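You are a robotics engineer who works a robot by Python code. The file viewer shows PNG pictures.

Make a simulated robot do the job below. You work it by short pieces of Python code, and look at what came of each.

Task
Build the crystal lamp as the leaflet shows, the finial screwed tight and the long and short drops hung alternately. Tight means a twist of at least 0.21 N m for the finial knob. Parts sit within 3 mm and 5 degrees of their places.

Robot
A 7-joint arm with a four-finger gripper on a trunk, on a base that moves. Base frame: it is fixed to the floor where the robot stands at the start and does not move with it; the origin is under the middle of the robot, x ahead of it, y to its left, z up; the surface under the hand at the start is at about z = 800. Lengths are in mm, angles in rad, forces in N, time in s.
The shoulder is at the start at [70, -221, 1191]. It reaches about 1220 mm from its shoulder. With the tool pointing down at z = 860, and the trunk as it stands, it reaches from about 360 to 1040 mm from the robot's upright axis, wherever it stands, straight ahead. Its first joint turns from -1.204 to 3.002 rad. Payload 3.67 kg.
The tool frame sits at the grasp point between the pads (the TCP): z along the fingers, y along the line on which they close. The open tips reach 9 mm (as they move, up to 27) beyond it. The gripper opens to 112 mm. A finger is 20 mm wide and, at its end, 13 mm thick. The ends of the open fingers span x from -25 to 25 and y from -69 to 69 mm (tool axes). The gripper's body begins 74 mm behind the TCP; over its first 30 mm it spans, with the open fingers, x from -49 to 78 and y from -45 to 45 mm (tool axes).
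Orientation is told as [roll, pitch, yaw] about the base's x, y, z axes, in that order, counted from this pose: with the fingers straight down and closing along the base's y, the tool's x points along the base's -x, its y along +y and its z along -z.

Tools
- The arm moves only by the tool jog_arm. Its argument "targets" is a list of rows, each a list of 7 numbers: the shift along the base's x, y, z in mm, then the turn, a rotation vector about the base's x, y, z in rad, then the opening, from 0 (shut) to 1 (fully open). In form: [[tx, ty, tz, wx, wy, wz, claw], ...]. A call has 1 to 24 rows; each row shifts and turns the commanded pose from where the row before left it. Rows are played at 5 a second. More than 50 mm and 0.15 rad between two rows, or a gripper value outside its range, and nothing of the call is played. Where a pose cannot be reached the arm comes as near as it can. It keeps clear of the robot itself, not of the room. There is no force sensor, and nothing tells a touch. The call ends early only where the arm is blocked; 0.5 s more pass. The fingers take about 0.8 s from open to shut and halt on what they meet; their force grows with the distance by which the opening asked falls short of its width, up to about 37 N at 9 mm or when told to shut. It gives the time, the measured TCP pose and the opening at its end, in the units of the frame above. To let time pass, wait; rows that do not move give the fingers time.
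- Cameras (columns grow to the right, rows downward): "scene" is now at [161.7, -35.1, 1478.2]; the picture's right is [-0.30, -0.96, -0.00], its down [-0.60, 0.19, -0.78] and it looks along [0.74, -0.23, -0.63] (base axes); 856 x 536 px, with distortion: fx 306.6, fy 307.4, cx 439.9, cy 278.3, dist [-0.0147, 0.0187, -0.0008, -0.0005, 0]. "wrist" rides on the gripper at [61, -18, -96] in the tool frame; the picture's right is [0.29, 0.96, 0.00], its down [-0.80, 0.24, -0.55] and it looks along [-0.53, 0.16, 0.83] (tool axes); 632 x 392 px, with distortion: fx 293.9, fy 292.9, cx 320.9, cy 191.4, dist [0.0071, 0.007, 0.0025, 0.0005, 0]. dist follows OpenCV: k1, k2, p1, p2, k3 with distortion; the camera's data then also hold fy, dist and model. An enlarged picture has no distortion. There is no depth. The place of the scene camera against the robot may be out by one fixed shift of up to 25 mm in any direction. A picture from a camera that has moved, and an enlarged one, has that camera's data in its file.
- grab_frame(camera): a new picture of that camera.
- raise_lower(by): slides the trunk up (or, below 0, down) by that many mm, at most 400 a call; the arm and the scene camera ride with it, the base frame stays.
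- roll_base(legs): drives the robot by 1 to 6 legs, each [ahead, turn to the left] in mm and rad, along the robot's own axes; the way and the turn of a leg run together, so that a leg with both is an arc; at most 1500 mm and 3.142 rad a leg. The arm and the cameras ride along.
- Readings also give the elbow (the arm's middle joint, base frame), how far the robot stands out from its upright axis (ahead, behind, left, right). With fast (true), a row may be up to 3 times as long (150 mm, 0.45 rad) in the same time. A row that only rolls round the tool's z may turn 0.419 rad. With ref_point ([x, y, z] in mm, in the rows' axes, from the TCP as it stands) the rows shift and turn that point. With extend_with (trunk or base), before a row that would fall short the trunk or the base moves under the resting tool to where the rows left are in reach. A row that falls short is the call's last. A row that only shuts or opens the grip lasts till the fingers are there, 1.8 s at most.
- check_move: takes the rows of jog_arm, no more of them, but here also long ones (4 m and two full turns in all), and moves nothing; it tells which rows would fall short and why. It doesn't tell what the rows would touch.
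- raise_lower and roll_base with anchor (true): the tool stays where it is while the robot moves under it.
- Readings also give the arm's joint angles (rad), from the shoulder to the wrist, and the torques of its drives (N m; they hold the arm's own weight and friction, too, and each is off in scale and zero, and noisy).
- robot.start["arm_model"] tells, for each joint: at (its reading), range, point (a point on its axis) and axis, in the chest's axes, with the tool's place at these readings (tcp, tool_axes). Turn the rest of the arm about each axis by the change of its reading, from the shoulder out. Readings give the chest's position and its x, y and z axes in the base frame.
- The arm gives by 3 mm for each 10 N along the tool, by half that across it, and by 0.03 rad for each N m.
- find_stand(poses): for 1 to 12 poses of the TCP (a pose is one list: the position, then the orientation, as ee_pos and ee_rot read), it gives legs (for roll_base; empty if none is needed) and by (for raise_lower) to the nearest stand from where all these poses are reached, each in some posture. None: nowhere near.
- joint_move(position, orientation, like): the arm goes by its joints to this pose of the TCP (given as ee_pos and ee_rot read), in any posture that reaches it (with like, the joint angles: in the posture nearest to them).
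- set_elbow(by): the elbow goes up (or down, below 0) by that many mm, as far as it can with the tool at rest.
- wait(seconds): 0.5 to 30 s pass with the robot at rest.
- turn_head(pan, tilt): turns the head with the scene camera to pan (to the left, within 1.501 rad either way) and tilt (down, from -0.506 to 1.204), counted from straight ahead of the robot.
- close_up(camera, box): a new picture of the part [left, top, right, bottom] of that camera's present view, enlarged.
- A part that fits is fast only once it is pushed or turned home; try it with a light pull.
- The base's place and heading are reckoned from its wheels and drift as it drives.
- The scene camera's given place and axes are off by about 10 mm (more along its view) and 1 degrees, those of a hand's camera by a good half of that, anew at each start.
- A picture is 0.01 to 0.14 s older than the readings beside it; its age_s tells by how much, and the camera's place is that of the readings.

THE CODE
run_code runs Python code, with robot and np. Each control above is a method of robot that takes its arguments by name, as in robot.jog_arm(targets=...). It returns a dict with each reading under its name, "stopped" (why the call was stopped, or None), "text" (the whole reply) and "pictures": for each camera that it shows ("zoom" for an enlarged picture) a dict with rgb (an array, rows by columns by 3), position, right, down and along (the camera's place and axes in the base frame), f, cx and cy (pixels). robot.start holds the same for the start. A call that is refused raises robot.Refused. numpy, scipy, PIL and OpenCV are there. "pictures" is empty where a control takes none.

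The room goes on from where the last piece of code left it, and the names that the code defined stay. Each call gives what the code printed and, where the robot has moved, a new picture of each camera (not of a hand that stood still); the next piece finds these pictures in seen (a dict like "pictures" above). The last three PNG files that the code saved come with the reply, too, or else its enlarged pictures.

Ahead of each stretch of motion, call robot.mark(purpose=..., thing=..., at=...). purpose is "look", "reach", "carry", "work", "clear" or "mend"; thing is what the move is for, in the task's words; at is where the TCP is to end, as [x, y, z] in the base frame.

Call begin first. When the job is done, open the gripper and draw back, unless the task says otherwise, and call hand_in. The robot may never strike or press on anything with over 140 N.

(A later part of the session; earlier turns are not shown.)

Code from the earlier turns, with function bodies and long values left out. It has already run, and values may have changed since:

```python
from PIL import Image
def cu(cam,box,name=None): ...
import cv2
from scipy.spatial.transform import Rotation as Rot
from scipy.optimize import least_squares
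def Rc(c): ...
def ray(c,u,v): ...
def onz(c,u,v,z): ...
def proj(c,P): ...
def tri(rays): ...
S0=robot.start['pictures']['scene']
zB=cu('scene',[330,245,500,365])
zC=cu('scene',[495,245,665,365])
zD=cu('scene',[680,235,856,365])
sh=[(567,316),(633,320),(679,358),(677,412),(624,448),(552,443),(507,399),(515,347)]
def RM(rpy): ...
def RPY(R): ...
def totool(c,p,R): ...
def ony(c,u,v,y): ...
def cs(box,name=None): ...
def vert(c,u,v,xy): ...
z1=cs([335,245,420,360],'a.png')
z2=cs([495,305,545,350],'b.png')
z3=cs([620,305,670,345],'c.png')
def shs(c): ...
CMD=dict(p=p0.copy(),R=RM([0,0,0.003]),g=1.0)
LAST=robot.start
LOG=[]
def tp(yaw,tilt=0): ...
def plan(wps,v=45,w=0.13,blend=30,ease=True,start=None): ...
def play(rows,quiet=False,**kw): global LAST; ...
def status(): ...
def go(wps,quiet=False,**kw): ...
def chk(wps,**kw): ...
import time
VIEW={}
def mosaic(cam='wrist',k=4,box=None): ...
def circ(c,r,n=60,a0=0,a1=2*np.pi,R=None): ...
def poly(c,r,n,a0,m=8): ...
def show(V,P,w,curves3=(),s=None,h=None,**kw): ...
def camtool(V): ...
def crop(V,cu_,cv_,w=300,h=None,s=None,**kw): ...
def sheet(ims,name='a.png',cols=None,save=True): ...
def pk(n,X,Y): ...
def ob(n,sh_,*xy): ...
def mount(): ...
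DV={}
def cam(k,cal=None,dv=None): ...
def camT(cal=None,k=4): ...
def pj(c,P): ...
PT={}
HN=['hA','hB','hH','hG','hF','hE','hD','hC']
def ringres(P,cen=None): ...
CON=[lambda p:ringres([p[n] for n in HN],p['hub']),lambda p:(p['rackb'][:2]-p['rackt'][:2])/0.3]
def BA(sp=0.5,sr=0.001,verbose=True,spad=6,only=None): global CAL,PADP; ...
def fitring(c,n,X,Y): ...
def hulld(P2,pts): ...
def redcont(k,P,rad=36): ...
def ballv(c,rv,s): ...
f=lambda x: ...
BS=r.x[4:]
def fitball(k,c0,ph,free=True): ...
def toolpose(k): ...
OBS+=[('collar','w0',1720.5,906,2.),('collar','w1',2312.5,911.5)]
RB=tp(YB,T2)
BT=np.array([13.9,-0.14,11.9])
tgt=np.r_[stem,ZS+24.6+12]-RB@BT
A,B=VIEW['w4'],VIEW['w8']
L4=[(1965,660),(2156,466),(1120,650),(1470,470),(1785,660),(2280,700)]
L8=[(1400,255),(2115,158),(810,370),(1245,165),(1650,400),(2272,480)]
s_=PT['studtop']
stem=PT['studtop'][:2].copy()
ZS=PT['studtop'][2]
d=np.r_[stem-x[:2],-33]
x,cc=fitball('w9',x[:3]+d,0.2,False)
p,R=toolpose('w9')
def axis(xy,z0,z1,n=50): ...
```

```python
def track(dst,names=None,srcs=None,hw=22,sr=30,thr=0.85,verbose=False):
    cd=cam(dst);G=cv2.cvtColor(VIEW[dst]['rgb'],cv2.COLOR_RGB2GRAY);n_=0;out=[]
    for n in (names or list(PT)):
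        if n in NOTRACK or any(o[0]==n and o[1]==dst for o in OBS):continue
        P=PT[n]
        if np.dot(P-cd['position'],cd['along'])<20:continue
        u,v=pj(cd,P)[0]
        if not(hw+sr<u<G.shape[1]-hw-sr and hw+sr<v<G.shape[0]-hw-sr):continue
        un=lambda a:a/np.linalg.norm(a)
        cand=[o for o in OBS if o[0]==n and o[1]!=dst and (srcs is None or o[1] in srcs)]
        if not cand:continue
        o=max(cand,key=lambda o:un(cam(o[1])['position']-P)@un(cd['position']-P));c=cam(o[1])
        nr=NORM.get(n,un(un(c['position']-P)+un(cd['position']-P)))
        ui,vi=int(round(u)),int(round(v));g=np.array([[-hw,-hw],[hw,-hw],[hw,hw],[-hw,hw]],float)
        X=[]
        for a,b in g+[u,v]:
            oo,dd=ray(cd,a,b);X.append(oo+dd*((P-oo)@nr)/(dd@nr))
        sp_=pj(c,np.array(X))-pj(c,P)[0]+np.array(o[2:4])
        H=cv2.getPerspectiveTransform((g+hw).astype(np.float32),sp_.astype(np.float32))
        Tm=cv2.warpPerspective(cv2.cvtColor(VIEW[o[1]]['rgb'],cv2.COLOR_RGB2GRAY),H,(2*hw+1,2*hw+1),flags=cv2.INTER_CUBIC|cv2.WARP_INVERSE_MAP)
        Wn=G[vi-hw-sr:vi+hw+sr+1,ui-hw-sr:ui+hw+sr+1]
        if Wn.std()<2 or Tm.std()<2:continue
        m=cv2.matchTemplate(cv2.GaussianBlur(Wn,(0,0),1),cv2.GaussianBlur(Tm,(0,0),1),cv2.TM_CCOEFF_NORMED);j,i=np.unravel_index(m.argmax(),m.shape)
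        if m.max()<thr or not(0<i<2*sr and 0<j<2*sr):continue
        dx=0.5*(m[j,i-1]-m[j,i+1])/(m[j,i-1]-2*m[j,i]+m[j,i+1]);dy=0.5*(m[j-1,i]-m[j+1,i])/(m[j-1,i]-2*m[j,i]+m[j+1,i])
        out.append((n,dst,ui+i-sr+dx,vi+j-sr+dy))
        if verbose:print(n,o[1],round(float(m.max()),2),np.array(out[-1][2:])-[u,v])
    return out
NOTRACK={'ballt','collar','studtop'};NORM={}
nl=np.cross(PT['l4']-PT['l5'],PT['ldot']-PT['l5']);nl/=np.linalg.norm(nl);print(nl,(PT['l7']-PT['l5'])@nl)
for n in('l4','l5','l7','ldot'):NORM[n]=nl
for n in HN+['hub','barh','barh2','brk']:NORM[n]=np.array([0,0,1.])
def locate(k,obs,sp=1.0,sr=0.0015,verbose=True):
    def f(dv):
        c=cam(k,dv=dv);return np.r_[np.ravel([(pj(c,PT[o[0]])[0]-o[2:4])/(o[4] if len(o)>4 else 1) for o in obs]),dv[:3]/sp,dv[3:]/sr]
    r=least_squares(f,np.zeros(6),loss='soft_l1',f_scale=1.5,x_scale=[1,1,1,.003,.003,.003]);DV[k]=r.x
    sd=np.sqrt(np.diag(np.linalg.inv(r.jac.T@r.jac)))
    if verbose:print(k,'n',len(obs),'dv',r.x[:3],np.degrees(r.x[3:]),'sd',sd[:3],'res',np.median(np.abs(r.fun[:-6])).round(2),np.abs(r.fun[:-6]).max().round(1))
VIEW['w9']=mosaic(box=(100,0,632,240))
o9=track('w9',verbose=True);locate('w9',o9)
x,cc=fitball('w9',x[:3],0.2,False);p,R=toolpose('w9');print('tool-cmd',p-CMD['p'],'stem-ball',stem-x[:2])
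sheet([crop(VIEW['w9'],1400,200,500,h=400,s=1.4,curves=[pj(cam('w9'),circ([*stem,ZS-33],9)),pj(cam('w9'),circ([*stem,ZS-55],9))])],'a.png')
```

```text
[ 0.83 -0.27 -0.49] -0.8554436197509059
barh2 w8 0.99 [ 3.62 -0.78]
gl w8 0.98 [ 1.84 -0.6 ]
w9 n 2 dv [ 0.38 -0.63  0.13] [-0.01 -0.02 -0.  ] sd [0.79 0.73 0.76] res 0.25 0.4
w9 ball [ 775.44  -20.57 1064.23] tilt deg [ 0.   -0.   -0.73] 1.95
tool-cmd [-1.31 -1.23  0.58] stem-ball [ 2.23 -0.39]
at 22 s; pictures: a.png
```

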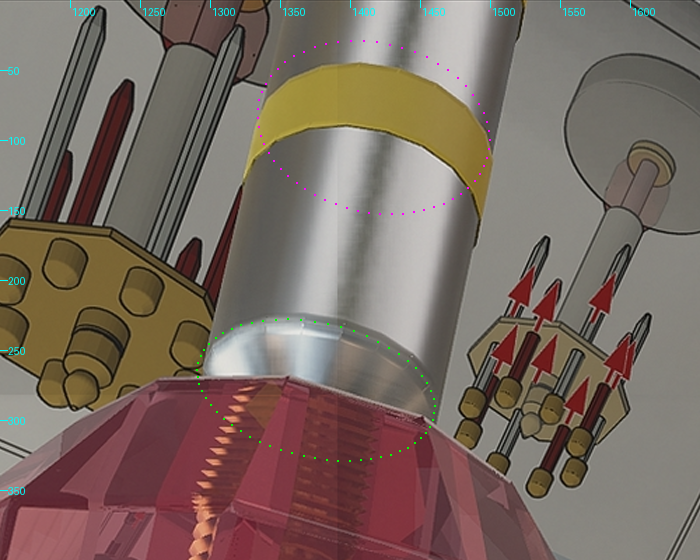

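```python
def seed(k,poly_,P0,nr,pre,n=40,md=45,excl=()):
    G=cv2.cvtColor(VIEW[k]['rgb'],cv2.COLOR_RGB2GRAY);m=np.zeros(G.shape,np.uint8);cv2.fillPoly(m,[np.int32(poly_)],255)
    for e in excl:cv2.fillPoly(m,[np.int32(e)],0)
    m=cv2.erode(m,np.ones((45,45),np.uint8));c=cam(k);names=[]
    for i,(u,v) in enumerate(cv2.goodFeaturesToTrack(cv2.GaussianBlur(G,(0,0),1.5),n,0.02,md,mask=m,blockSize=15)[:,0]):
        o,d=ray(c,u,v);nm=f'{pre}{i}';PT[nm]=o+d*((P0-o)@nr)/(d@nr);NORM[nm]=nr;OBS.append((nm,k,float(u),float(v)));names.append(nm)
    return names
nm=seed('w4',2*np.array([(570,10),(680,30),(945,180),(945,330),(900,345),(830,265),(770,245),(700,400),(530,390),(565,190),(525,170)]),PT['l5'],nl,'L',45)
for k in('w8','w9','w0','w1'):
    o=track(k,nm+(['barh2','gl','l4','l5','l7'] if k=='w9' else []),srcs=['w4','w8'],thr=0.88);OBS+=o;print(k,len(o))
for n in nm:
    if sum(o[0]==n for o in OBS)<2:PT.pop(n);OBS[:]=[o for o in OBS if o[0]!=n]
t0=time.time();BA(sp=0.8,sr=0.0015,only=['collar','studtop','hub']);print(time.time()-t0)
stem=PT['studtop'][:2].copy();ZS=PT['studtop'][2]
for k in('w8','w9'):
    x,cc=fitball(k,VIEW[k]['cmdp']+RB@BT,0.22,False);p,R=toolpose(k);print('tool-cmd',p-VIEW[k]['cmdp'],'stem-ball',stem-x[:2],'in tool',R.T@(x[:3]-p))
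sheet([crop(VIEW['w9'],1400,200,500,h=400,s=1.4,curves=[pj(cam('w9'),circ([*stem,ZS-33],9)),pj(cam('w9'),circ([*stem,ZS-55],9))])],'a.png')
```

```text
w8 21
w9 22
w0 34
w1 5
cal [ 0.48 -1.4   1.73] [0.66 0.14 0.39] pad [ 24.63   5.14  24.58   5.44  23.16 -21.93  36.36] rms 0.32 6.54 camT [ 60.57 -17.24 -95.14]
  w0 [-0.55  0.07  0.3 ] [ 0.03 -0.01  0.01]
  w1 [ 0.64 -0.07 -0.37] [-0.02  0.01 -0.02]
  w2 [-0.1   0.04  0.35] [ 0.04 -0.03  0.03]
  w4 [0.11 0.01 1.41] [ 0.04 -0.01 -0.02]
  w8 [-0.64  0.36 -1.46] [-0.04  0.04  0.01]
  w9 [ 0.54 -0.42 -0.26] [ 0.02 -0.01 -0.  ]
  hub [ 710.06 -228.16  816.68] 1.2
  studtop [ 777.33  -20.89 1061.08] 0.3
  collar [777.31 -20.86 832.51] 1.9
0.6060240268707275
w8 ball [ 778.63  -21.73 1096.57] tilt deg [ 0.  -0.  12.7] 1.07
tool-cmd [ 0.72 -1.25  0.68] stem-ball [-1.3   0.84] in tool [14.24 -0.18 11.02]
w9 ball [ 775.77  -20.48 1063.19] tilt deg [ 0.   -0.   -0.65] 1.98
tool-cmd [-1.16 -1.01  0.18] stem-ball [ 1.55 -0.41] in tool [14.18 -0.07 10.91]
at 22 s; pictures: a.png
```

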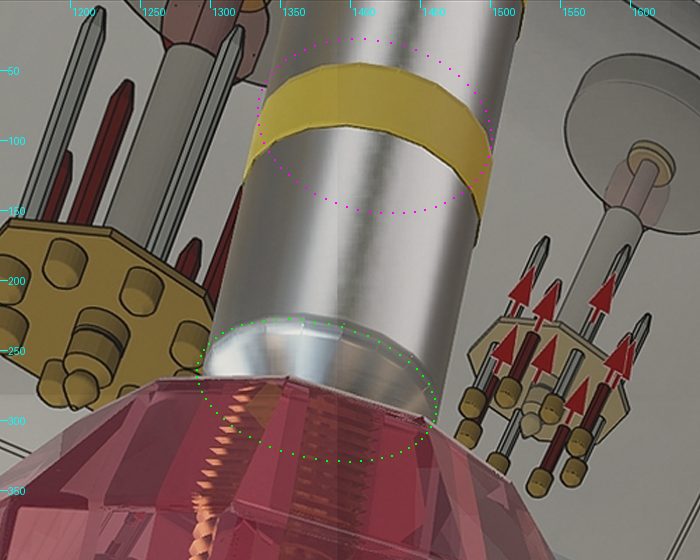

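```python
play([[1.5,-0.4,-2,0,0,0,.4],[0,0,-4,0,0,0,.4],[0,0,-6,0,0,0,.4],[0,0,-8,0,0,0,.4],[0,0,-10,0,0,0,.4],[0,0,-12,0,0,0,.4],[0,0,-14,0,0,0,.4],[0,0,-14,0,0,0,.4],[0,0,-10,0,0,0,.4]])
def look(k,box=None,k_=4,**kw):
    VIEW[k]=mosaic(k=k_,box=box);o=track(k,**kw);locate(k,o);OBS.extend(o);p,R=toolpose(k);print('tool',p,'tool-cmd',p-CMD['p'],'rot',np.degrees(Rot.from_matrix(R@CMD['R'].T).as_rotvec()));return p,R
p,R=look('w10')
x,cc=fitball('w10',p+R@BT,0.22,False);print('stem-ball',stem-x[:2],'in tool',R.T@(x[:3]-p))
sheet([crop(VIEW['w10'],1330,620,1200,h=1240,s=0.65,curves=[pj(cam('w10'),circ([*stem,z],9)) for z in(x[2]-40,x[2]-55,ZS-33)],marks=pj(cam('w10'),ballv(x[:3],x[3:],BS)))],'a.png')
```

```text
t 23.9 pos [779.4, -20.1, 1000.9] cmd [ 779.18  -19.88 1000.88] err [ 0.22 -0.22  0.02] roterr [0.0043, -0.0026, 0.0004] w 51.8
  q [2.358, 0.075, 0.517, 2.053, 0.841, 0.784, -0.754] tau [41.48, 2.9, 5.07, -9.95, -1.26, 1.08, -0.1] chest [0.5, -0.5, 1191.3]
w10 n 14 dv [-0.48 -1.82 -0.54] [-0.04  0.   -0.07] sd [0.32 0.38 0.42] res 0.21 1.0
tool [ 778.91  -20.98 1000.29] tool-cmd [-0.27 -1.1  -0.59] rot [ 0.12 -0.02 -0.11]
w10 ball [778.43 -21.08 982.13] tilt deg [ 0. -0. 13.] 1.28
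stem-ball [-1.11  0.18] in tool [14.22 -0.16 11.31]
at 24 s; pictures: scene, wrist, a.png
```

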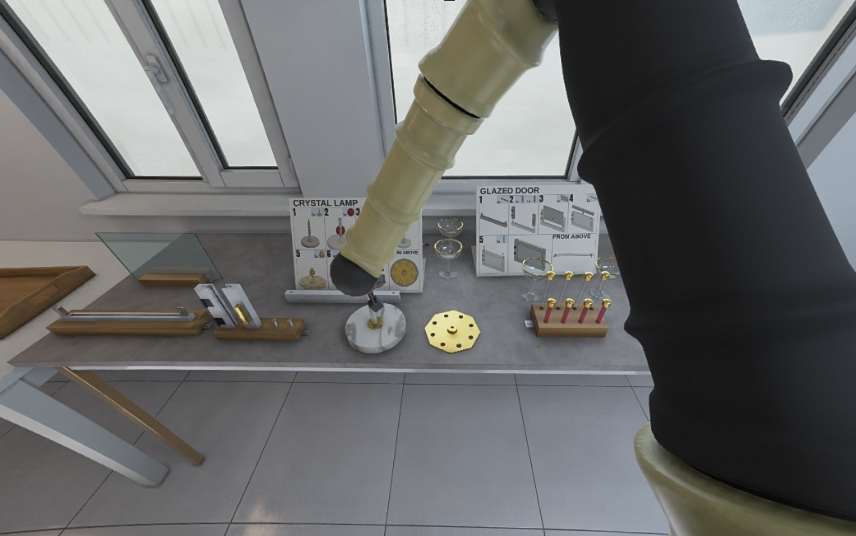

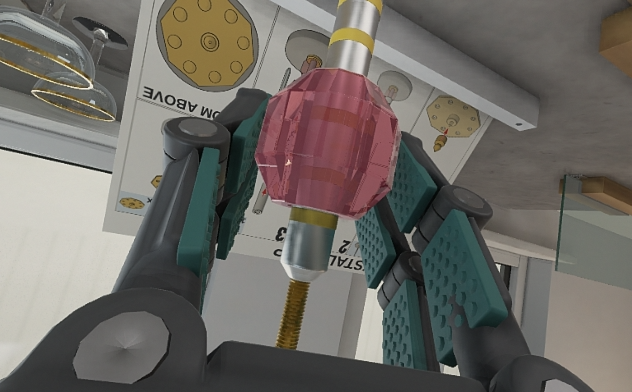

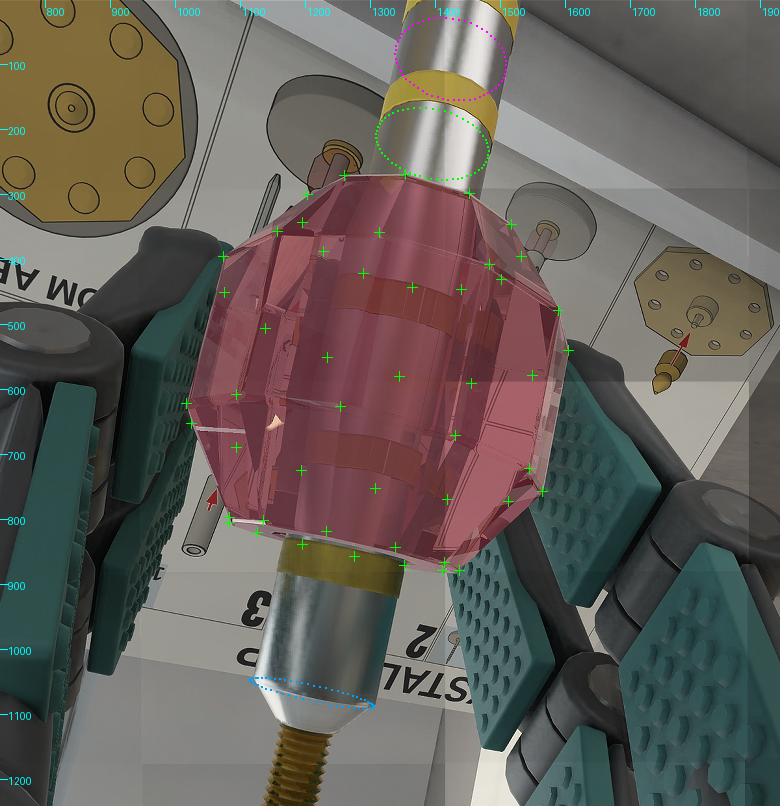

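```python
dz=(PT['collar'][2]+24.6+0.3)-x[2];print(dz)
rows=plan([(CMD['p']+[-0.7,0.1,-8],RB,None),(CMD['p']+[-0.7,0.1,dz+6],RB,None)],v=16,blend=3)+[[0,0,-4,0,0,0,.4],[0,0,-2,0,0,0,.4]]
play(rows)
p,R=look('w11')
x,cc=fitball('w11',p+R@BT,0.22,False);print('stem-ball',stem-x[:2],'in tool',R.T@(x[:3]-p))
sheet([crop(VIEW['w11'],1350,450,1000,h=900,s=0.8,curves=[pj(cam('w11'),circ([*stem,PT['collar'][2]],21))],marks=pj(cam('w11'),ballv(x[:3],x[3:],BS)))],'a.png')
```

```text
-124.71978779103688
t 26.5 pos [778.3, -18.9, 877.2] cmd [778.48 -19.78 876.16] err [-0.18  0.88  1.04] roterr [0.0031, -0.0025, -0.0002] w 51.8
  q [2.128, 0.056, 0.496, 1.998, 0.651, 0.906, -0.621] tau [42.1, 0.15, 5.02, -3.72, -0.92, 0.43, 0.0] chest [0.5, -0.6, 1190.9]
w11 n 11 dv [-1.5  -0.56 -0.27] [-0.04 -0.02  0.01] sd [0.26 0.42 0.41] res 0.22 1.3
tool [777.21 -20.53 876.3 ] tool-cmd [-1.27 -0.74  0.14] rot [ 0.   -0.11 -0.1 ]
w11 ball [776.79 -20.67 858.23] tilt deg [ 0.   -0.   12.97] 1.94
stem-ball [ 0.53 -0.22] in tool [14.13 -0.17 11.28]
at 27 s; pictures: scene, wrist, a.png
```

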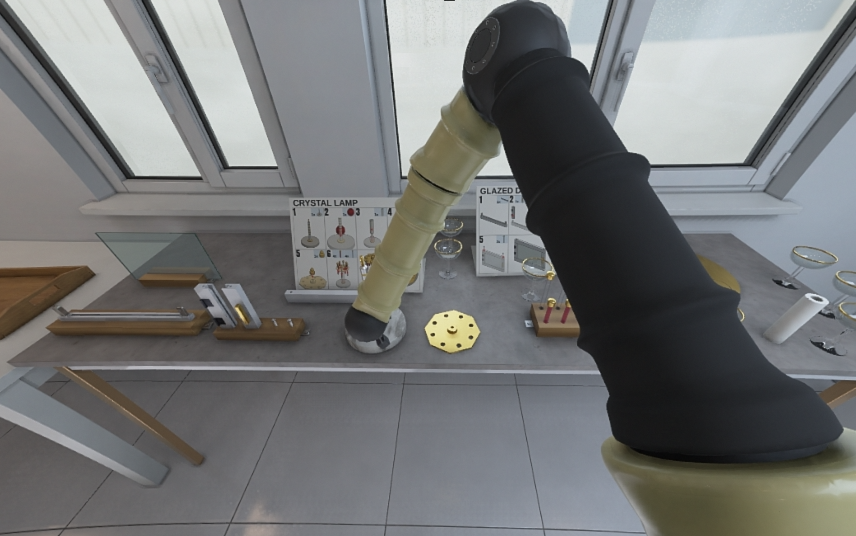

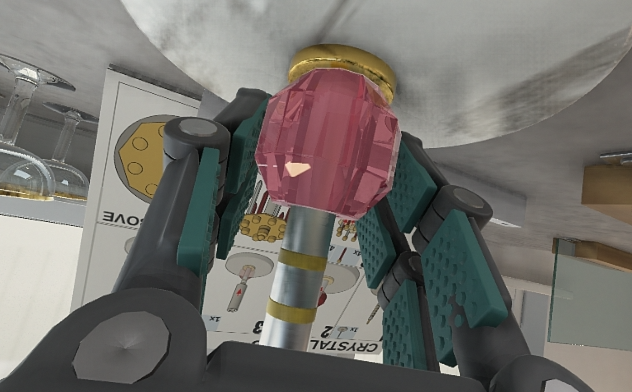

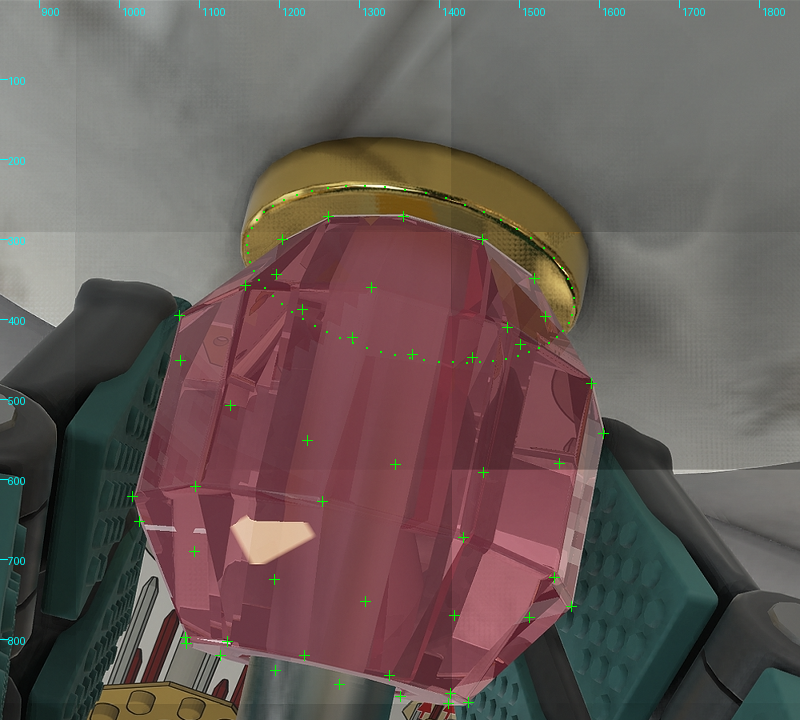

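```python
SO=[(zB,n,uv) for n,uv in zip(['hE','hF','hG','hH','hB','hA','hC','hD'],sh)]+[(zB,'hub',(594,366)),(zB,'barh',(331,212)),(zB,'ldot',(379,123)),(z1,'barh2',(24,219)),(z1,'studtop',(351.5,52)),(z2,'rackb',(624,378)),(z2,'rackt',(654,266)),(z2,'brk',(483,185))]
SCAL=np.zeros(6);S0P=np.array(S0['position'])
def scam(c,cal=None,pos=None):
    cal=SCAL if cal is None else cal;c=dict(c);c['position']=(S0P if pos is None else pos)+cal[:3];R=Rot.from_rotvec(cal[3:]).as_matrix()@Rc(c).T;c['right'],c['down'],c['along']=R.T;return c
f=lambda x:np.r_[np.ravel([(pj(scam(c,x),PT[n])[0]-uv)*1400/c['f'] for c,n,uv in SO]),x[:3]/15,x[3:]/0.02]
r=least_squares(f,np.zeros(6),loss='soft_l1',x_scale=[10,10,10,.01,.01,.01]);SCAL=r.x;print(SCAL[:3],np.degrees(SCAL[3:]),r.fun[:-6].round(1))
c=scam(zD);t=onz(c,461,418,800);tubetop=vert(c,626,262,t);print('tube',t,tubetop)
for foot,rim in(((158,427),(259,309)),((666,451),(800,335)),((514,198),(620,84))):
    g=onz(c,*foot,801);print('glass',g,vert(c,*rim,g))
c=scam(z3);f_=onz(c,395,330,800);print('fin',f_,vert(c,471,206,f_))
c=scam(zC)
for foot,rim in(((205,221),(237,98)),((516,216),(571,92))):
    g=onz(c,*foot,801);print('glass',g,vert(c,*rim,g))
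DR=[]
for h,cp in zip([(273,342),(351,343),(430,344),(508,344),(254,282),(328,282),(403,283),(478,284)],[(301,250),(383,250),(465,250),(549,251),(296,127),(377,127),(467,131),(542,128)]):
    q=onz(c,*h,839.5);DR.append(vert(c,*cp,q));print(q,DR[-1])
RT=tp(-0.7,0)
print(chk([(CMD['p']+[-75,0,30],RB,1),([620,-250,1060],tp(-0.2,0.45),1),([500,-800,1080],tp(-0.55,0.1),1),(tubetop+[0,0,100],RT,1),(tubetop+[0,0,-15],RT,1),(tubetop+[0,0,200],RT,1),([*stem,1215],tp(0,0),1),([*stem,1015],tp(0,0),1)]))
sheet([crop(VIEW['s0'],3150,1200,560,s=1.2)])
```

```text
[-4.33 -4.75  1.13] [0.76 0.28 1.05] [-53.2  31.9 -67.7  -4.3 -47.3 -38.5   1.4 -54.3  53.6 -36.6  73.    5.6  45.1  44.9  -8.5  53.7  -0.    0.    0.6   0.3   1.   -0.1   0.3  -0.   -0.2  -0.8
  -1.1   0.2  -0.1   0.1  -0.3   0.1]
tube [  435.49 -1070.17   800.  ] [  434.68 -1070.39   945.08]
glass [ 487.06 -868.93  801.  ] [ 485.22 -869.66  914.94]
glass [  377.05 -1165.93   801.  ] [  379.43 -1165.46   908.63]
glass [  587.47 -1349.91   801.  ] [  587.2  -1350.     913.86]
fin [ 556.22 -753.15  800.  ] [ 556.33 -753.08  838.76]
glass [ 781.22 -518.73  801.  ] [ 780.27 -519.96  913.99]
glass [ 720.65 -736.52  801.  ] [ 720.21 -736.88  914.35]
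[ 634.27 -476.87  839.5 ] [ 634.34 -476.79  918.67]
[ 619.61 -522.59  839.5 ] [ 620.16 -522.07  919.09]
[ 604.82 -568.76  839.5 ] [ 606.29 -567.5   919.17]
[ 590.96 -614.73  839.5 ] [ 591.9  -614.01  918.63]
[ 684.14 -492.94  839.5 ] [ 684.74 -492.24  968.73]
[ 670.26 -538.83  839.5 ] [ 671.07 -537.99  968.48]
[ 655.42 -584.71  839.5 ] [ 653.1  -586.81  967.79]
[ 640.63 -630.44  839.5 ] [ 641.77 -629.5   968.73]
every row is in reach
at 27 s; pictures: scene, wrist, a.png
```

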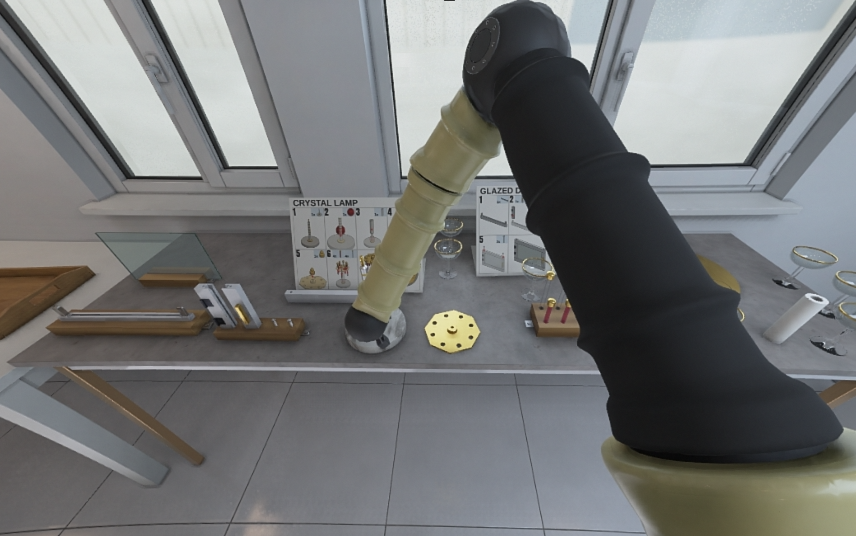

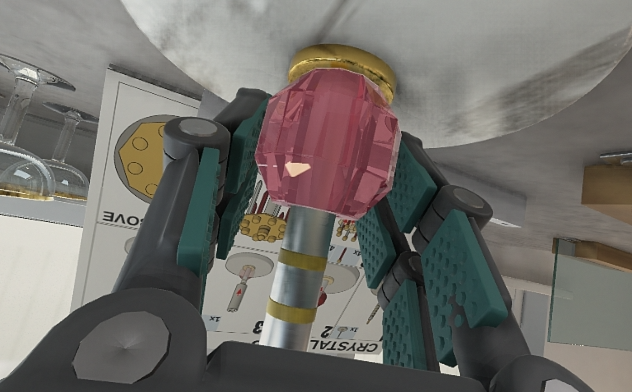

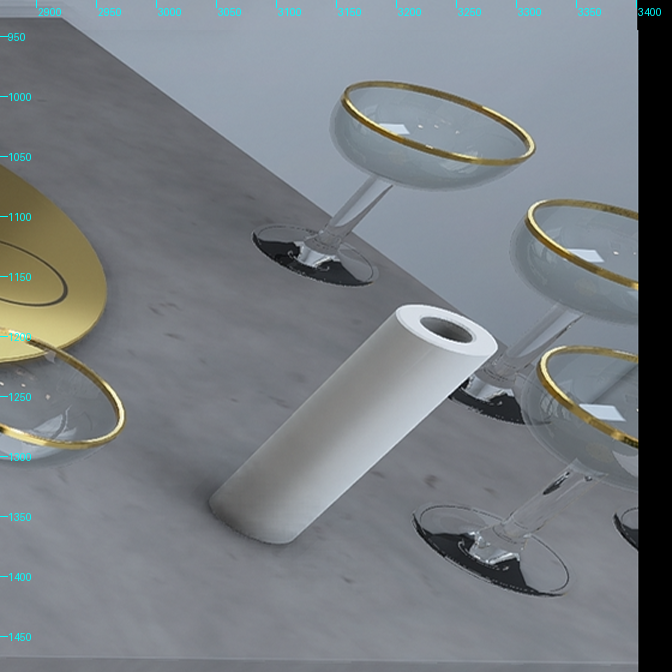

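```python
SO=[(zB,n,uv) for n,uv in zip(['hF','hG','hH','hB','hA','hC','hD','hE'],sh)]+SO[8:]
r=least_squares(f,np.zeros(6),loss='soft_l1',x_scale=[10,10,10,.01,.01,.01]);SCAL=r.x;print(SCAL[:3],np.degrees(SCAL[3:]),np.abs(r.fun[:-6]).max())
c=scam(zD);t=onz(c,461,418,800);tubetop=vert(c,626,262,t);print('tube',tubetop)
play([[0.3,0,-1.2,0,0,0,.4]],quiet=True)
robot.mark(purpose='clear',thing='red crystal ball',at=(CMD['p']+[-80,5,30]).tolist())
play([[0,0,0,0,0,0,.6]],quiet=True)
RT=tp(-0.6,0)
robot.mark(purpose='reach',thing='white sleeve',at=(tubetop+[0,0,-8]).tolist())
go([(CMD['p']+[-85,3,28],RB,0.6),([630,-230,1050],tp(-0.2,0.5),0.6),([510,-780,1075],tp(-0.5,0.08),0.6),(tubetop+[8,60,125],RT,0.6)],v=48,blend=25)
VIEW['t0']=mosaic()
Image.fromarray(VIEW['t0']['rgb']).resize((1264,784),Image.LANCZOS).save('a.png')
cs([330,245,420,360],'b.png');
```

```text
[-2.8  -3.87  1.94] [0.77 0.37 0.97] 0.880523932589877
tube [  433.9  -1069.99   945.16]
t 35.7 pos [437.9, -1015.6, 1065.7] cmd [  441.9  -1009.99  1070.16] err [-4.   -5.61 -4.46] roterr [0.0122, 0.0001, -0.006] w 67.6
  q [2.398, 0.621, -1.148, 1.216, 0.508, -1.129, -0.817] tau [26.22, -34.3, -9.7, -17.93, -0.43, -0.52, -0.02] chest [0.4, -23.0, 1192.6]
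at 36 s; pictures: scene, wrist, a.png, b.png
```

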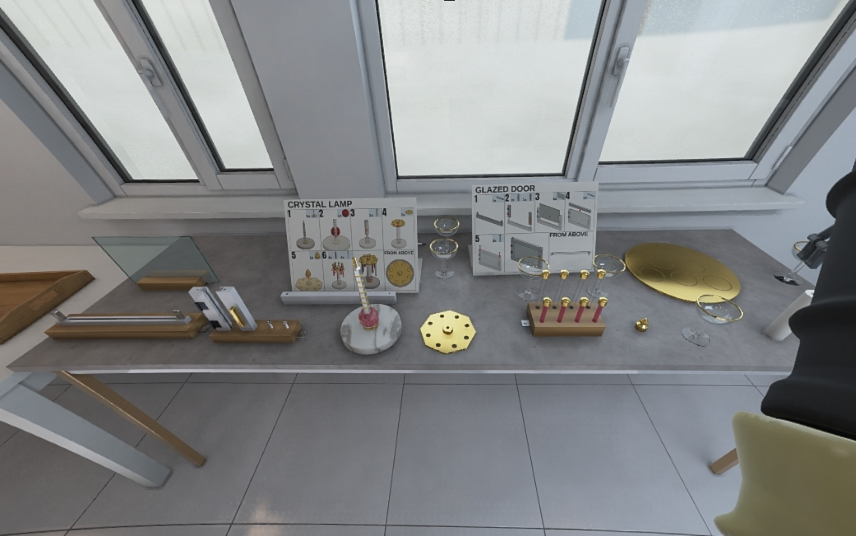

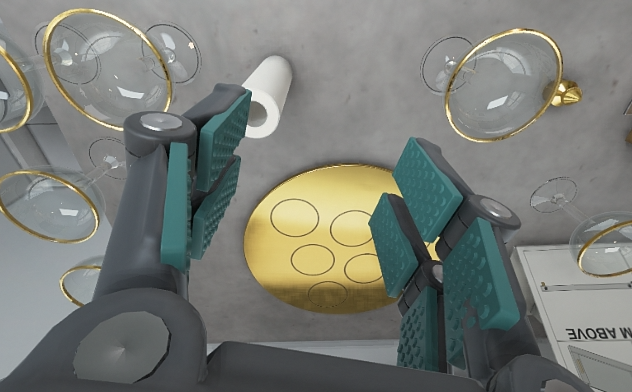

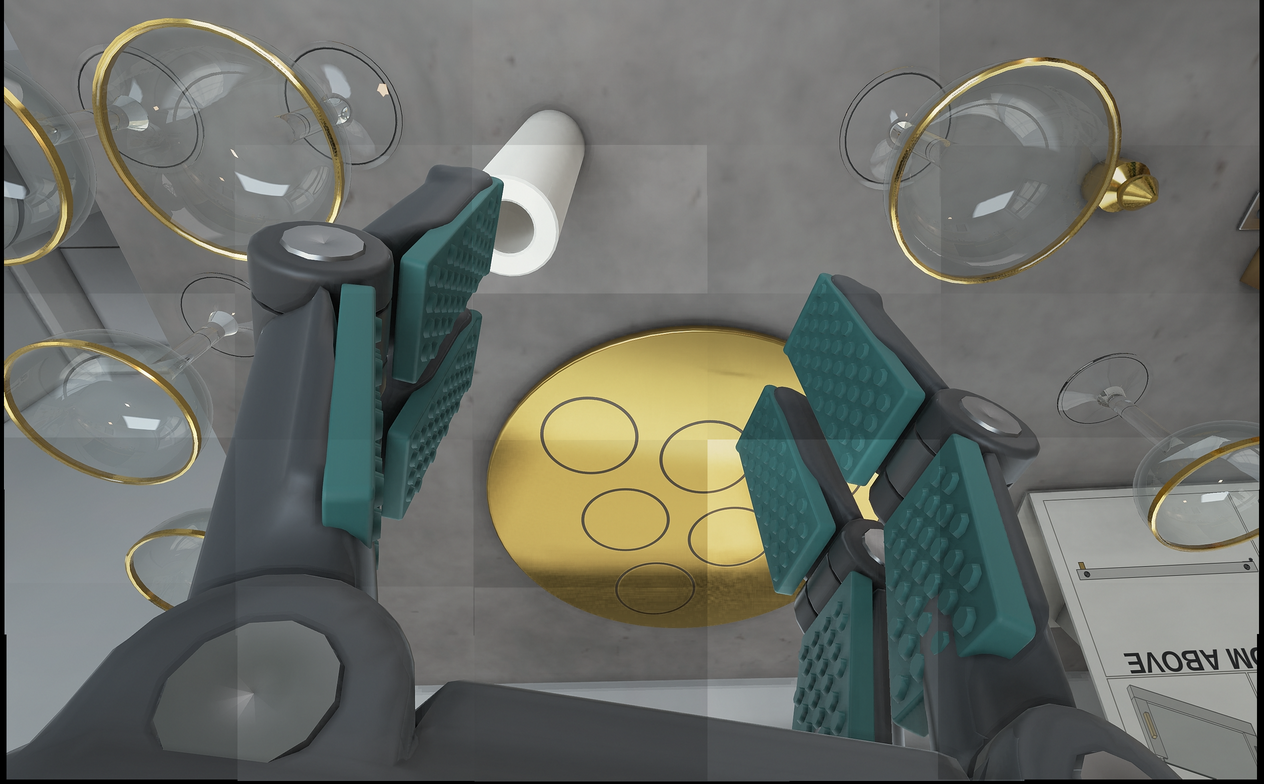

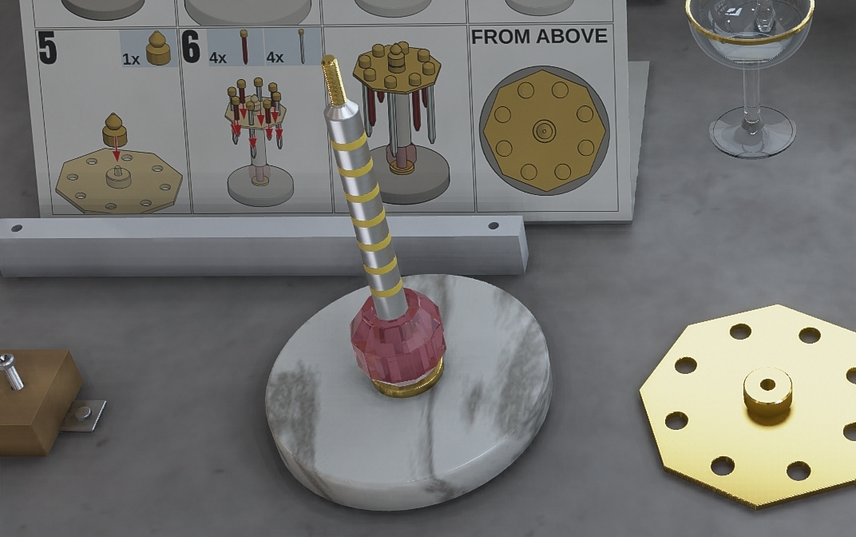

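```python
print(LAST['text'])
for l in LOG[-4:]:print(l['t'],l['ee_pos'],l['chest position'],l['chest axes'],l['robot x, y, heading'],l['joint angles'])
print({k:v for k,v in seen['scene'].items() if k!='rgb'})
camtool(VIEW['t0'])
sheet([crop(VIEW['t0'],1070,380,400,s=1.6)])
```

```text
t: 35.7
ee_pos: [437.9, -1015.6, 1065.7]
ee_rot: [0.01, 0.007, -0.606]
width: 67.6
joint angles: [2.398, 0.621, -1.148, 1.216, 0.508, -1.129, -0.817]
joint torques: [26.22, -34.3, -9.7, -17.93, -0.43, -0.52, -0.02]
elbow: [355.6, -552.4, 1475.7]
joints allow a turn about the tool's z of: [4.014, -2.793]
trunk travel left (down, up): [-639.0, 201.0]
robot x, y, heading: [-1.3, 0.8, 0.001]
stands out: [490.0, 280.0, 300.0, 1073.0]
chest position: [0.4, -23.0, 1192.6]
chest axes: [[1.0, 0.0, -0.0003], [0.0, 0.9998, 0.0188], [0.0003, -0.0188, 0.9998]]
head pan, tilt: [-0.3, 0.682]
26.9 [778.4, -18.9, 877.2] [0.1, -0.5, 1190.9] [[1.0, 0.0, 0.0001], [0.0, 1.0, 0.0003], [-0.0001, -0.0003, 1.0]] [-1.3, 0.8, 0.001] [2.126, 0.054, 0.496, 1.997, 0.653, 0.906, -0.621]
27.9 [777.9, -18.9, 875.1] [0.2, -0.5, 1190.8] [[1.0, 0.0, -0.0001], [0.0, 1.0, 0.0002], [0.0001, -0.0002, 1.0]] [-1.3, 0.8, 0.001] [2.124, 0.054, 0.494, 1.997, 0.649, 0.906, -0.62]
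34.6 [466.7, -915.6, 1076.3] [0.5, -2.3, 1191.1] [[1.0, 0.0001, -0.0002], [-0.0001, 1.0, 0.0009], [0.0002, -0.0009, 1.0]] [-1.3, 0.8, 0.001] [2.436, 0.482, -1.107, 1.447, 0.543, -1.004, -0.853]
35.7 [437.9, -1015.6, 1065.7] [0.4, -23.0, 1192.6] [[1.0, 0.0, -0.0003], [0.0, 0.9998, 0.0188], [0.0003, -0.0188, 0.9998]] [-1.3, 0.8, 0.001] [2.398, 0.621, -1.148, 1.216, 0.508, -1.129, -0.817]
{'position': array([ 161.9,  -62.3, 1478.5]), 'right': array([-0.3 , -0.95, -0.02]), 'down': array([-0.6 ,  0.2 , -0.77]), 'along': array([ 0.74, -0.22, -0.64]), 'f': 306.6, 'cx': 439.9, 'cy': 278.3, 'fy': 307.4, 'dist': array([-0.01,  0.02, -0.  , -0.  ,  0.  ]), 'model': 'radial', 'age_s': 0.048}
cam in cmd frame [ 60.23 -23.17 -92.74] in read frame [ 60.69 -15.67 -96.94]
at 36 s; pictures: a.png
```

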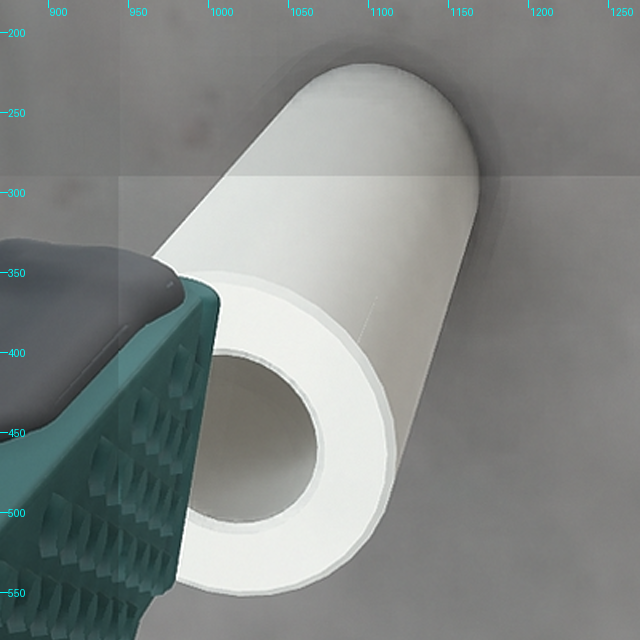

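```python
def cdist(C2,pts):
    A=C2;B=np.roll(C2,-1,0);D=B-A;t=np.clip(((pts[:,None]-A)*D).sum(2)/(D*D).sum(1),0,1);E=pts[:,None]-A-t[...,None]*D;d=np.linalg.norm(E,axis=2);j=d.argmin(1);i=np.arange(len(pts))
    return d[i,j]*np.sign(D[j,0]*E[i,j,1]-D[j,1]*E[i,j,0]+1e-12)
def pks(s,L):return np.array([pk(s,*p)[1:] for p in L])
sil=pks('a',[(160,253),(220,185),(290,103),(325,74),(370,63),(420,78),(460,118),(479,175),(470,235),(440,340),(402,465),(385,520),(345,568),(290,593),(235,597),(180,585)])
inn=pks('a',[(222,355),(270,366),(305,400),(317,445),(305,490),(270,517),(230,522),(192,511)])
def cyl(c,r,h,ax=(0,0,1),n=48):
    ax=np.array(ax,float);ax/=np.linalg.norm(ax);R=Rot.align_vectors([ax],[[0,0,1]])[0].as_matrix();return np.vstack([circ(c,r,n,R=R),circ(np.array(c)+h*ax,r,n,R=R)])
c=cam('t0')
f=lambda x:np.r_[hulld(pj(c,cyl([x[0],x[1],x[5]],x[2],x[3])),sil),cdist(pj(c,circ([x[0],x[1],x[5]+x[3]],x[4])),inn),(x[5]-800)/1,(x[3]-146)/1.5]
r=least_squares(f,[434,-1070,20,146,10.4,800]);print(r.x,r.fun.round(1));TB=r.x
rim=2*np.array([(150,20),(95,90),(130,190),(240,256),(340,170),(290,70)])
r=least_squares(lambda x:cdist(pj(c,circ([x[0],x[1],914],x[2])),rim),[378,-1166,50]);print('glass',r.x,np.hypot(*(r.x[:2]-TB[:2]))-r.x[2])
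sheet([crop(VIEW['t0'],1070,380,400,s=1.2,curves=[pj(c,cyl([*TB[:2],TB[5]],TB[2],TB[3])),pj(c,circ([*TB[:2],TB[5]+TB[3]],TB[4]))])])
```

```text
[  430.52 -1060.1     19.12   147.19     9.88   800.22] [-1.7 -1.3  0.3  0.6  1.4  0.6 -0.9 -1.9 -1.6 -0.3 -0.1  1.3  1.1  0.4  0.2  1.2 -0.1  1.4  1.1 -0.6 -0.8 -1.1 -0.6  0.8  0.2  0.8]
glass [  375.15 -1163.32    44.8 ] 72.33152092561821
at 36 s; pictures: a.png
```

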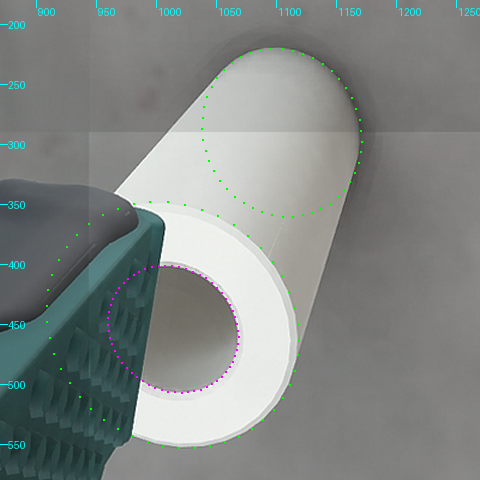

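```python
tt=np.array([TB[0],TB[1],947.3])
robot.mark(purpose='reach',thing='white sleeve',at=(tt+[0,0,-12]).tolist())
go([(tt+[4,6,50],Rot.from_rotvec([-0.012,0,0.005]).as_matrix()@RT,0.55)],v=22)
VIEW['t1']=mosaic(box=(130,0,430,260));print(LAST['chest axes'])
p,R=toolpose('t1');print('tool',p,'rot',np.degrees(Rot.from_matrix(R@RT.T).as_rotvec()))
c=cam('t1')
sheet([show(c,tt-[0,0,20],600,[cyl([*TB[:2],TB[5]],TB[2],TB[3]),circ([*TB[:2],TB[5]+TB[3]],TB[4])],s=1.3)])
```

```text
t 38.8 pos [434.3, -1054.6, 996.8] cmd [  434.52 -1054.1    997.3 ] err [-0.22 -0.5  -0.5 ] roterr [0.002, -0.0041, -0.005] w 62.3
  q [2.314, 0.717, -1.098, 1.138, 0.531, -1.072, -0.833] tau [26.26, -34.73, -10.08, -14.72, -0.46, -0.02, -0.03] chest [0.4, -25.6, 1190.8]
[[1.0, 0.0, -0.0003], [0.0, 0.9997, 0.0225], [0.0003, -0.0225, 0.9997]]
tool [  432.15 -1053.21   996.62] rot [-0.48 -0.11 -0.04]
at 39 s; pictures: scene, wrist, a.png
```

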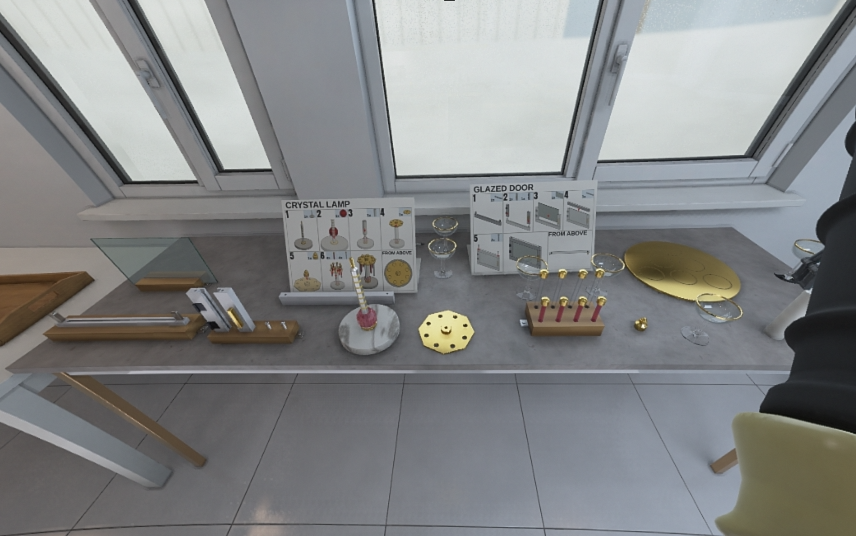

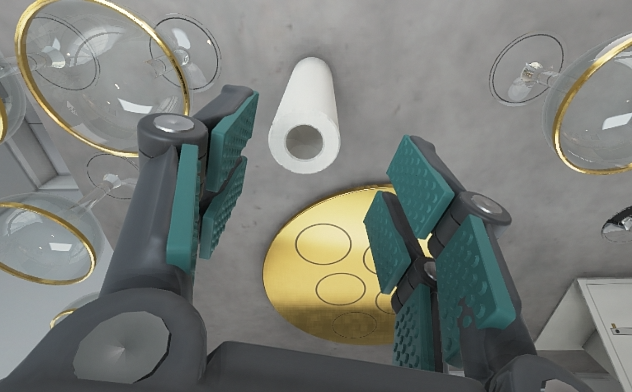

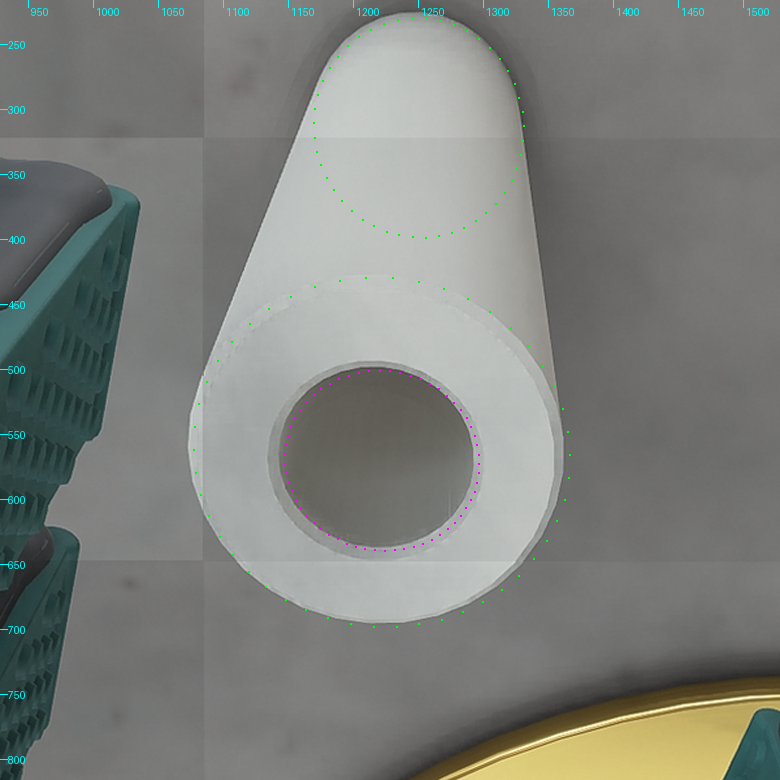

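```python
d=np.array([430.2,-1060.6,935])-p
Rg=Rot.from_rotvec(np.radians([0.48,0.11,0])).as_matrix()@CMD['R']
rows=plan([(CMD['p']+[d[0],d[1],-20],Rg,0.52),(CMD['p']+d,Rg,0.5)],v=18,blend=8)+[[0,0,0,0,0,0,0.26]]
play(rows)
VIEW['t2']=mosaic(box=(200,0,430,290));p,R=toolpose('t2');print('tool',p,'rot',np.degrees(Rot.from_matrix(R@RT.T).as_rotvec()))
assert 33<LAST['width']<41
robot.mark(purpose='carry',thing='white sleeve onto the stem',at=[*stem,1017])
play([[0,0,6,0,0,0,.26],[0,0,14,0,0,0,.26],[0,0,15,0,0,0,.26]])
VIEW['t3']=mosaic(box=(200,0,430,290))
sheet([crop(VIEW['t2'],1260,650,640,h=900,s=.8),crop(VIEW['t3'],1260,650,640,h=900,s=.8)])
```

```text
t 41.0 pos [431.0, -1060.3, 937.1] cmd [  432.57 -1061.49   935.68] err [-1.57  1.19  1.42] roterr [-0.0042, -0.0027, -0.006] w 35.6
  q [2.26, 0.764, -1.031, 1.134, 0.527, -1.005, -0.834] tau [26.33, -34.64, -9.89, -14.01, -0.39, 0.07, -0.04] chest [-1.0, -32.1, 1191.2]
tool [  430.11 -1060.1    935.26] rot [-0.48  0.03 -0.04]
t 42.8 pos [432.5, -1062.5, 969.9] cmd [  432.57 -1061.49   970.68] err [-0.07 -1.01 -0.78] roterr [-0.0047, -0.0035, -0.006] w 35.6
  q [2.293, 0.735, -1.075, 1.134, 0.529, -1.045, -0.833] tau [26.91, -35.96, -10.74, -14.19, -0.57, 0.02, -0.02] chest [0.8, -33.9, 1191.3]
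at 43 s; pictures: scene, wrist, a.png
```

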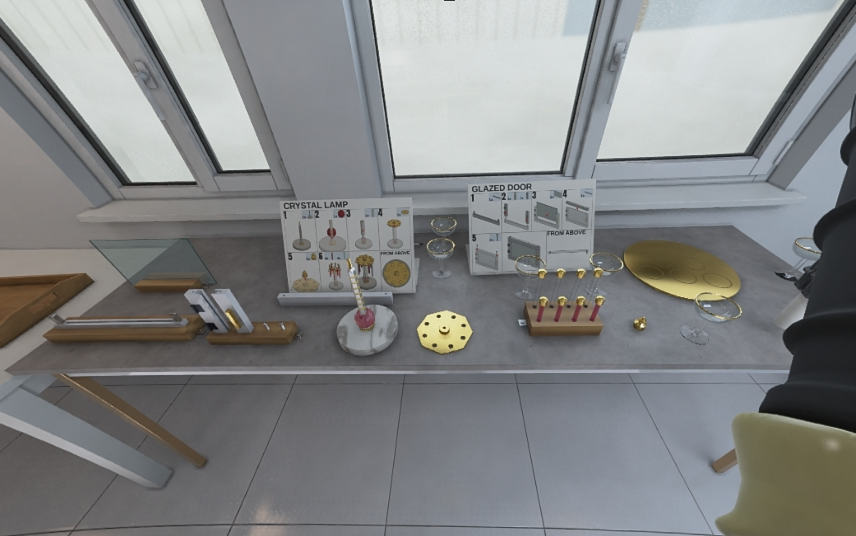

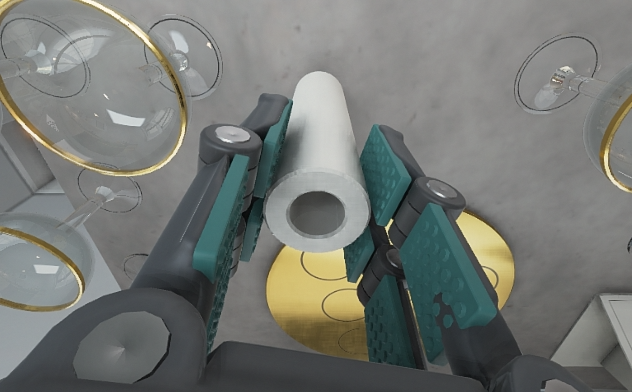

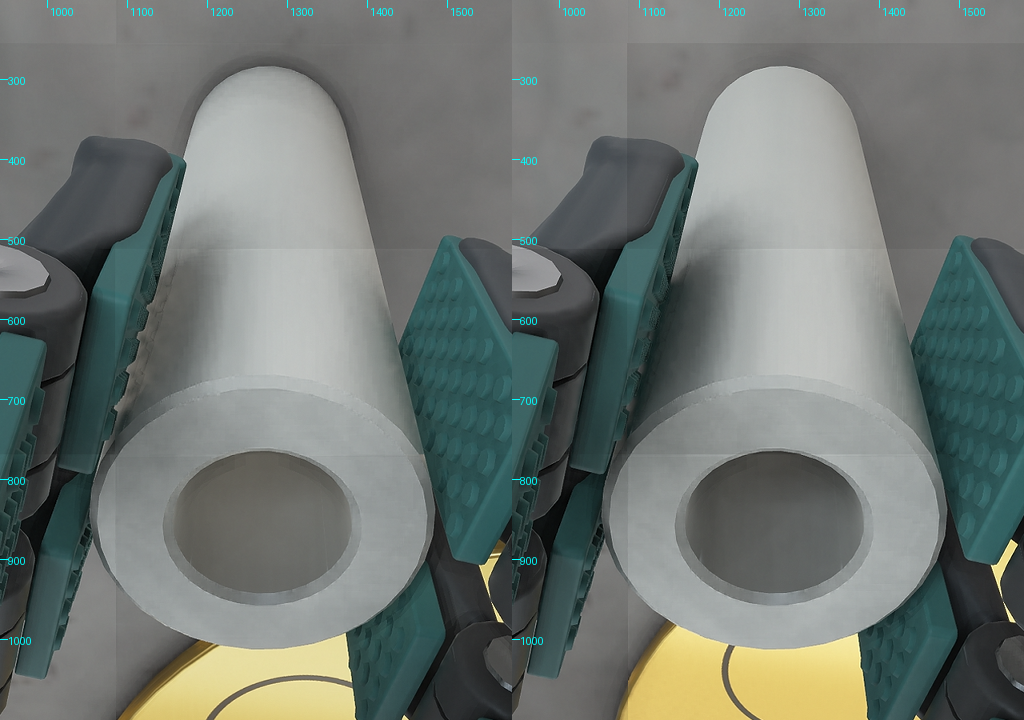

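```python
sil=pks('a',[(779,66),(745,74),(718,97),(704,130),(815,76),(842,100),(858,132),(885,240),(910,345),(946,510),(930,580),(880,630),(775,650),(680,632),(620,580),(603,512)])
inn=pks('a',[(775,452),(720,470),(686,520),(720,578),(775,594),(835,575),(864,520),(835,470)])
ct=camT()
def tubefit(x):
    ax=np.array([x[3],x[4],1.]);ax/=np.linalg.norm(ax);R=Rot.align_vectors([ax],[[0,0,1]])[0].as_matrix()
    return np.r_[hulld(pj(ct,cyl(x[:3]+ax*0.5,19.1,146.2,ax)),sil),cdist(pj(ct,circ(x[:3]+ax*0.7,x[5],R=R)),inn)]
r=least_squares(tubefit,[0,0,-12,0,0,9.9],loss='soft_l1');print(r.x[:3],np.degrees(r.x[3:5]),r.x[5],r.fun.round(1));TUt=r.x[:3].copy();TUa=np.r_[r.x[3:5],1]/np.linalg.norm(np.r_[r.x[3:5],1]);print('bottom in tool',TUt+147.2*TUa)
RL=tp(0,0);RL=Rot.align_vectors([[0,0,-1]],[RL@TUa])[0].as_matrix()@RL
tgt=np.r_[stem,ZS+14]-RL@(TUt+147.2*TUa)
go([(CMD['p']+[-10,25,110],None,None),([520,-720,1175],tp(-0.4),None),([720,-170,1215],tp(-0.08),None),(tgt,RL,None)],v=44,blend=40)
print(LAST['chest axes'])
p,R=look('t4')
print('tube bottom',p+R@(TUt+147.2*TUa),'top',p+R@TUt,'stem',stem)
Image.fromarray(VIEW['t4']['rgb']).resize((1264,784),Image.LANCZOS).save('a.png')
cs([300,170,420,300],'b.png');
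```

```text
[ -0.38  -0.07 -13.45] [0.43 0.04] 9.795714699120015 [ 1.4  1.2 -0.4 -2.7 -0.5 -1.7  0.2  0.4 -0.9 -4.2  1.1  5.3 -3.5  2.3  2.1 -2.8 -1.2  2.1 -0.5  0.6 -0.1  1.   0.1 -1.4]
bottom in tool [  0.73   0.05 133.74]
t 50.9 pos [777.1, -19.5, 1210.2] cmd [ 777.05  -20.84 1208.83] err [0.05 1.34 1.37] roterr [-0.0032, 0.0005, -0.003] w 35.6
  q [2.649, -0.197, 0.178, 1.532, 0.093, -1.084, 0.209] tau [39.0, 8.78, -4.76, -17.33, -0.59, -0.18, 0.0] chest [-0.6, 0.3, 1190.4]
[[1.0, 0.0001, -0.0003], [-0.0001, 1.0, 0.0], [0.0003, 0.0, 1.0]]
t4 n 5 dv [ 0.62 -1.02 -1.31] [ 0.07 -0.01 -0.  ] sd [0.74 0.71 1.  ] res 0.2 2.3
tool [ 777.01  -20.92 1209.3 ] tool-cmd [-0.04 -0.09  0.48] rot [-0.03  0.05 -0.01]
tube bottom [ 777.17  -21.05 1075.56] top [ 777.3   -20.97 1222.76] stem [777.33 -20.89]
at 51 s; pictures: scene, wrist, a.png, b.png
```

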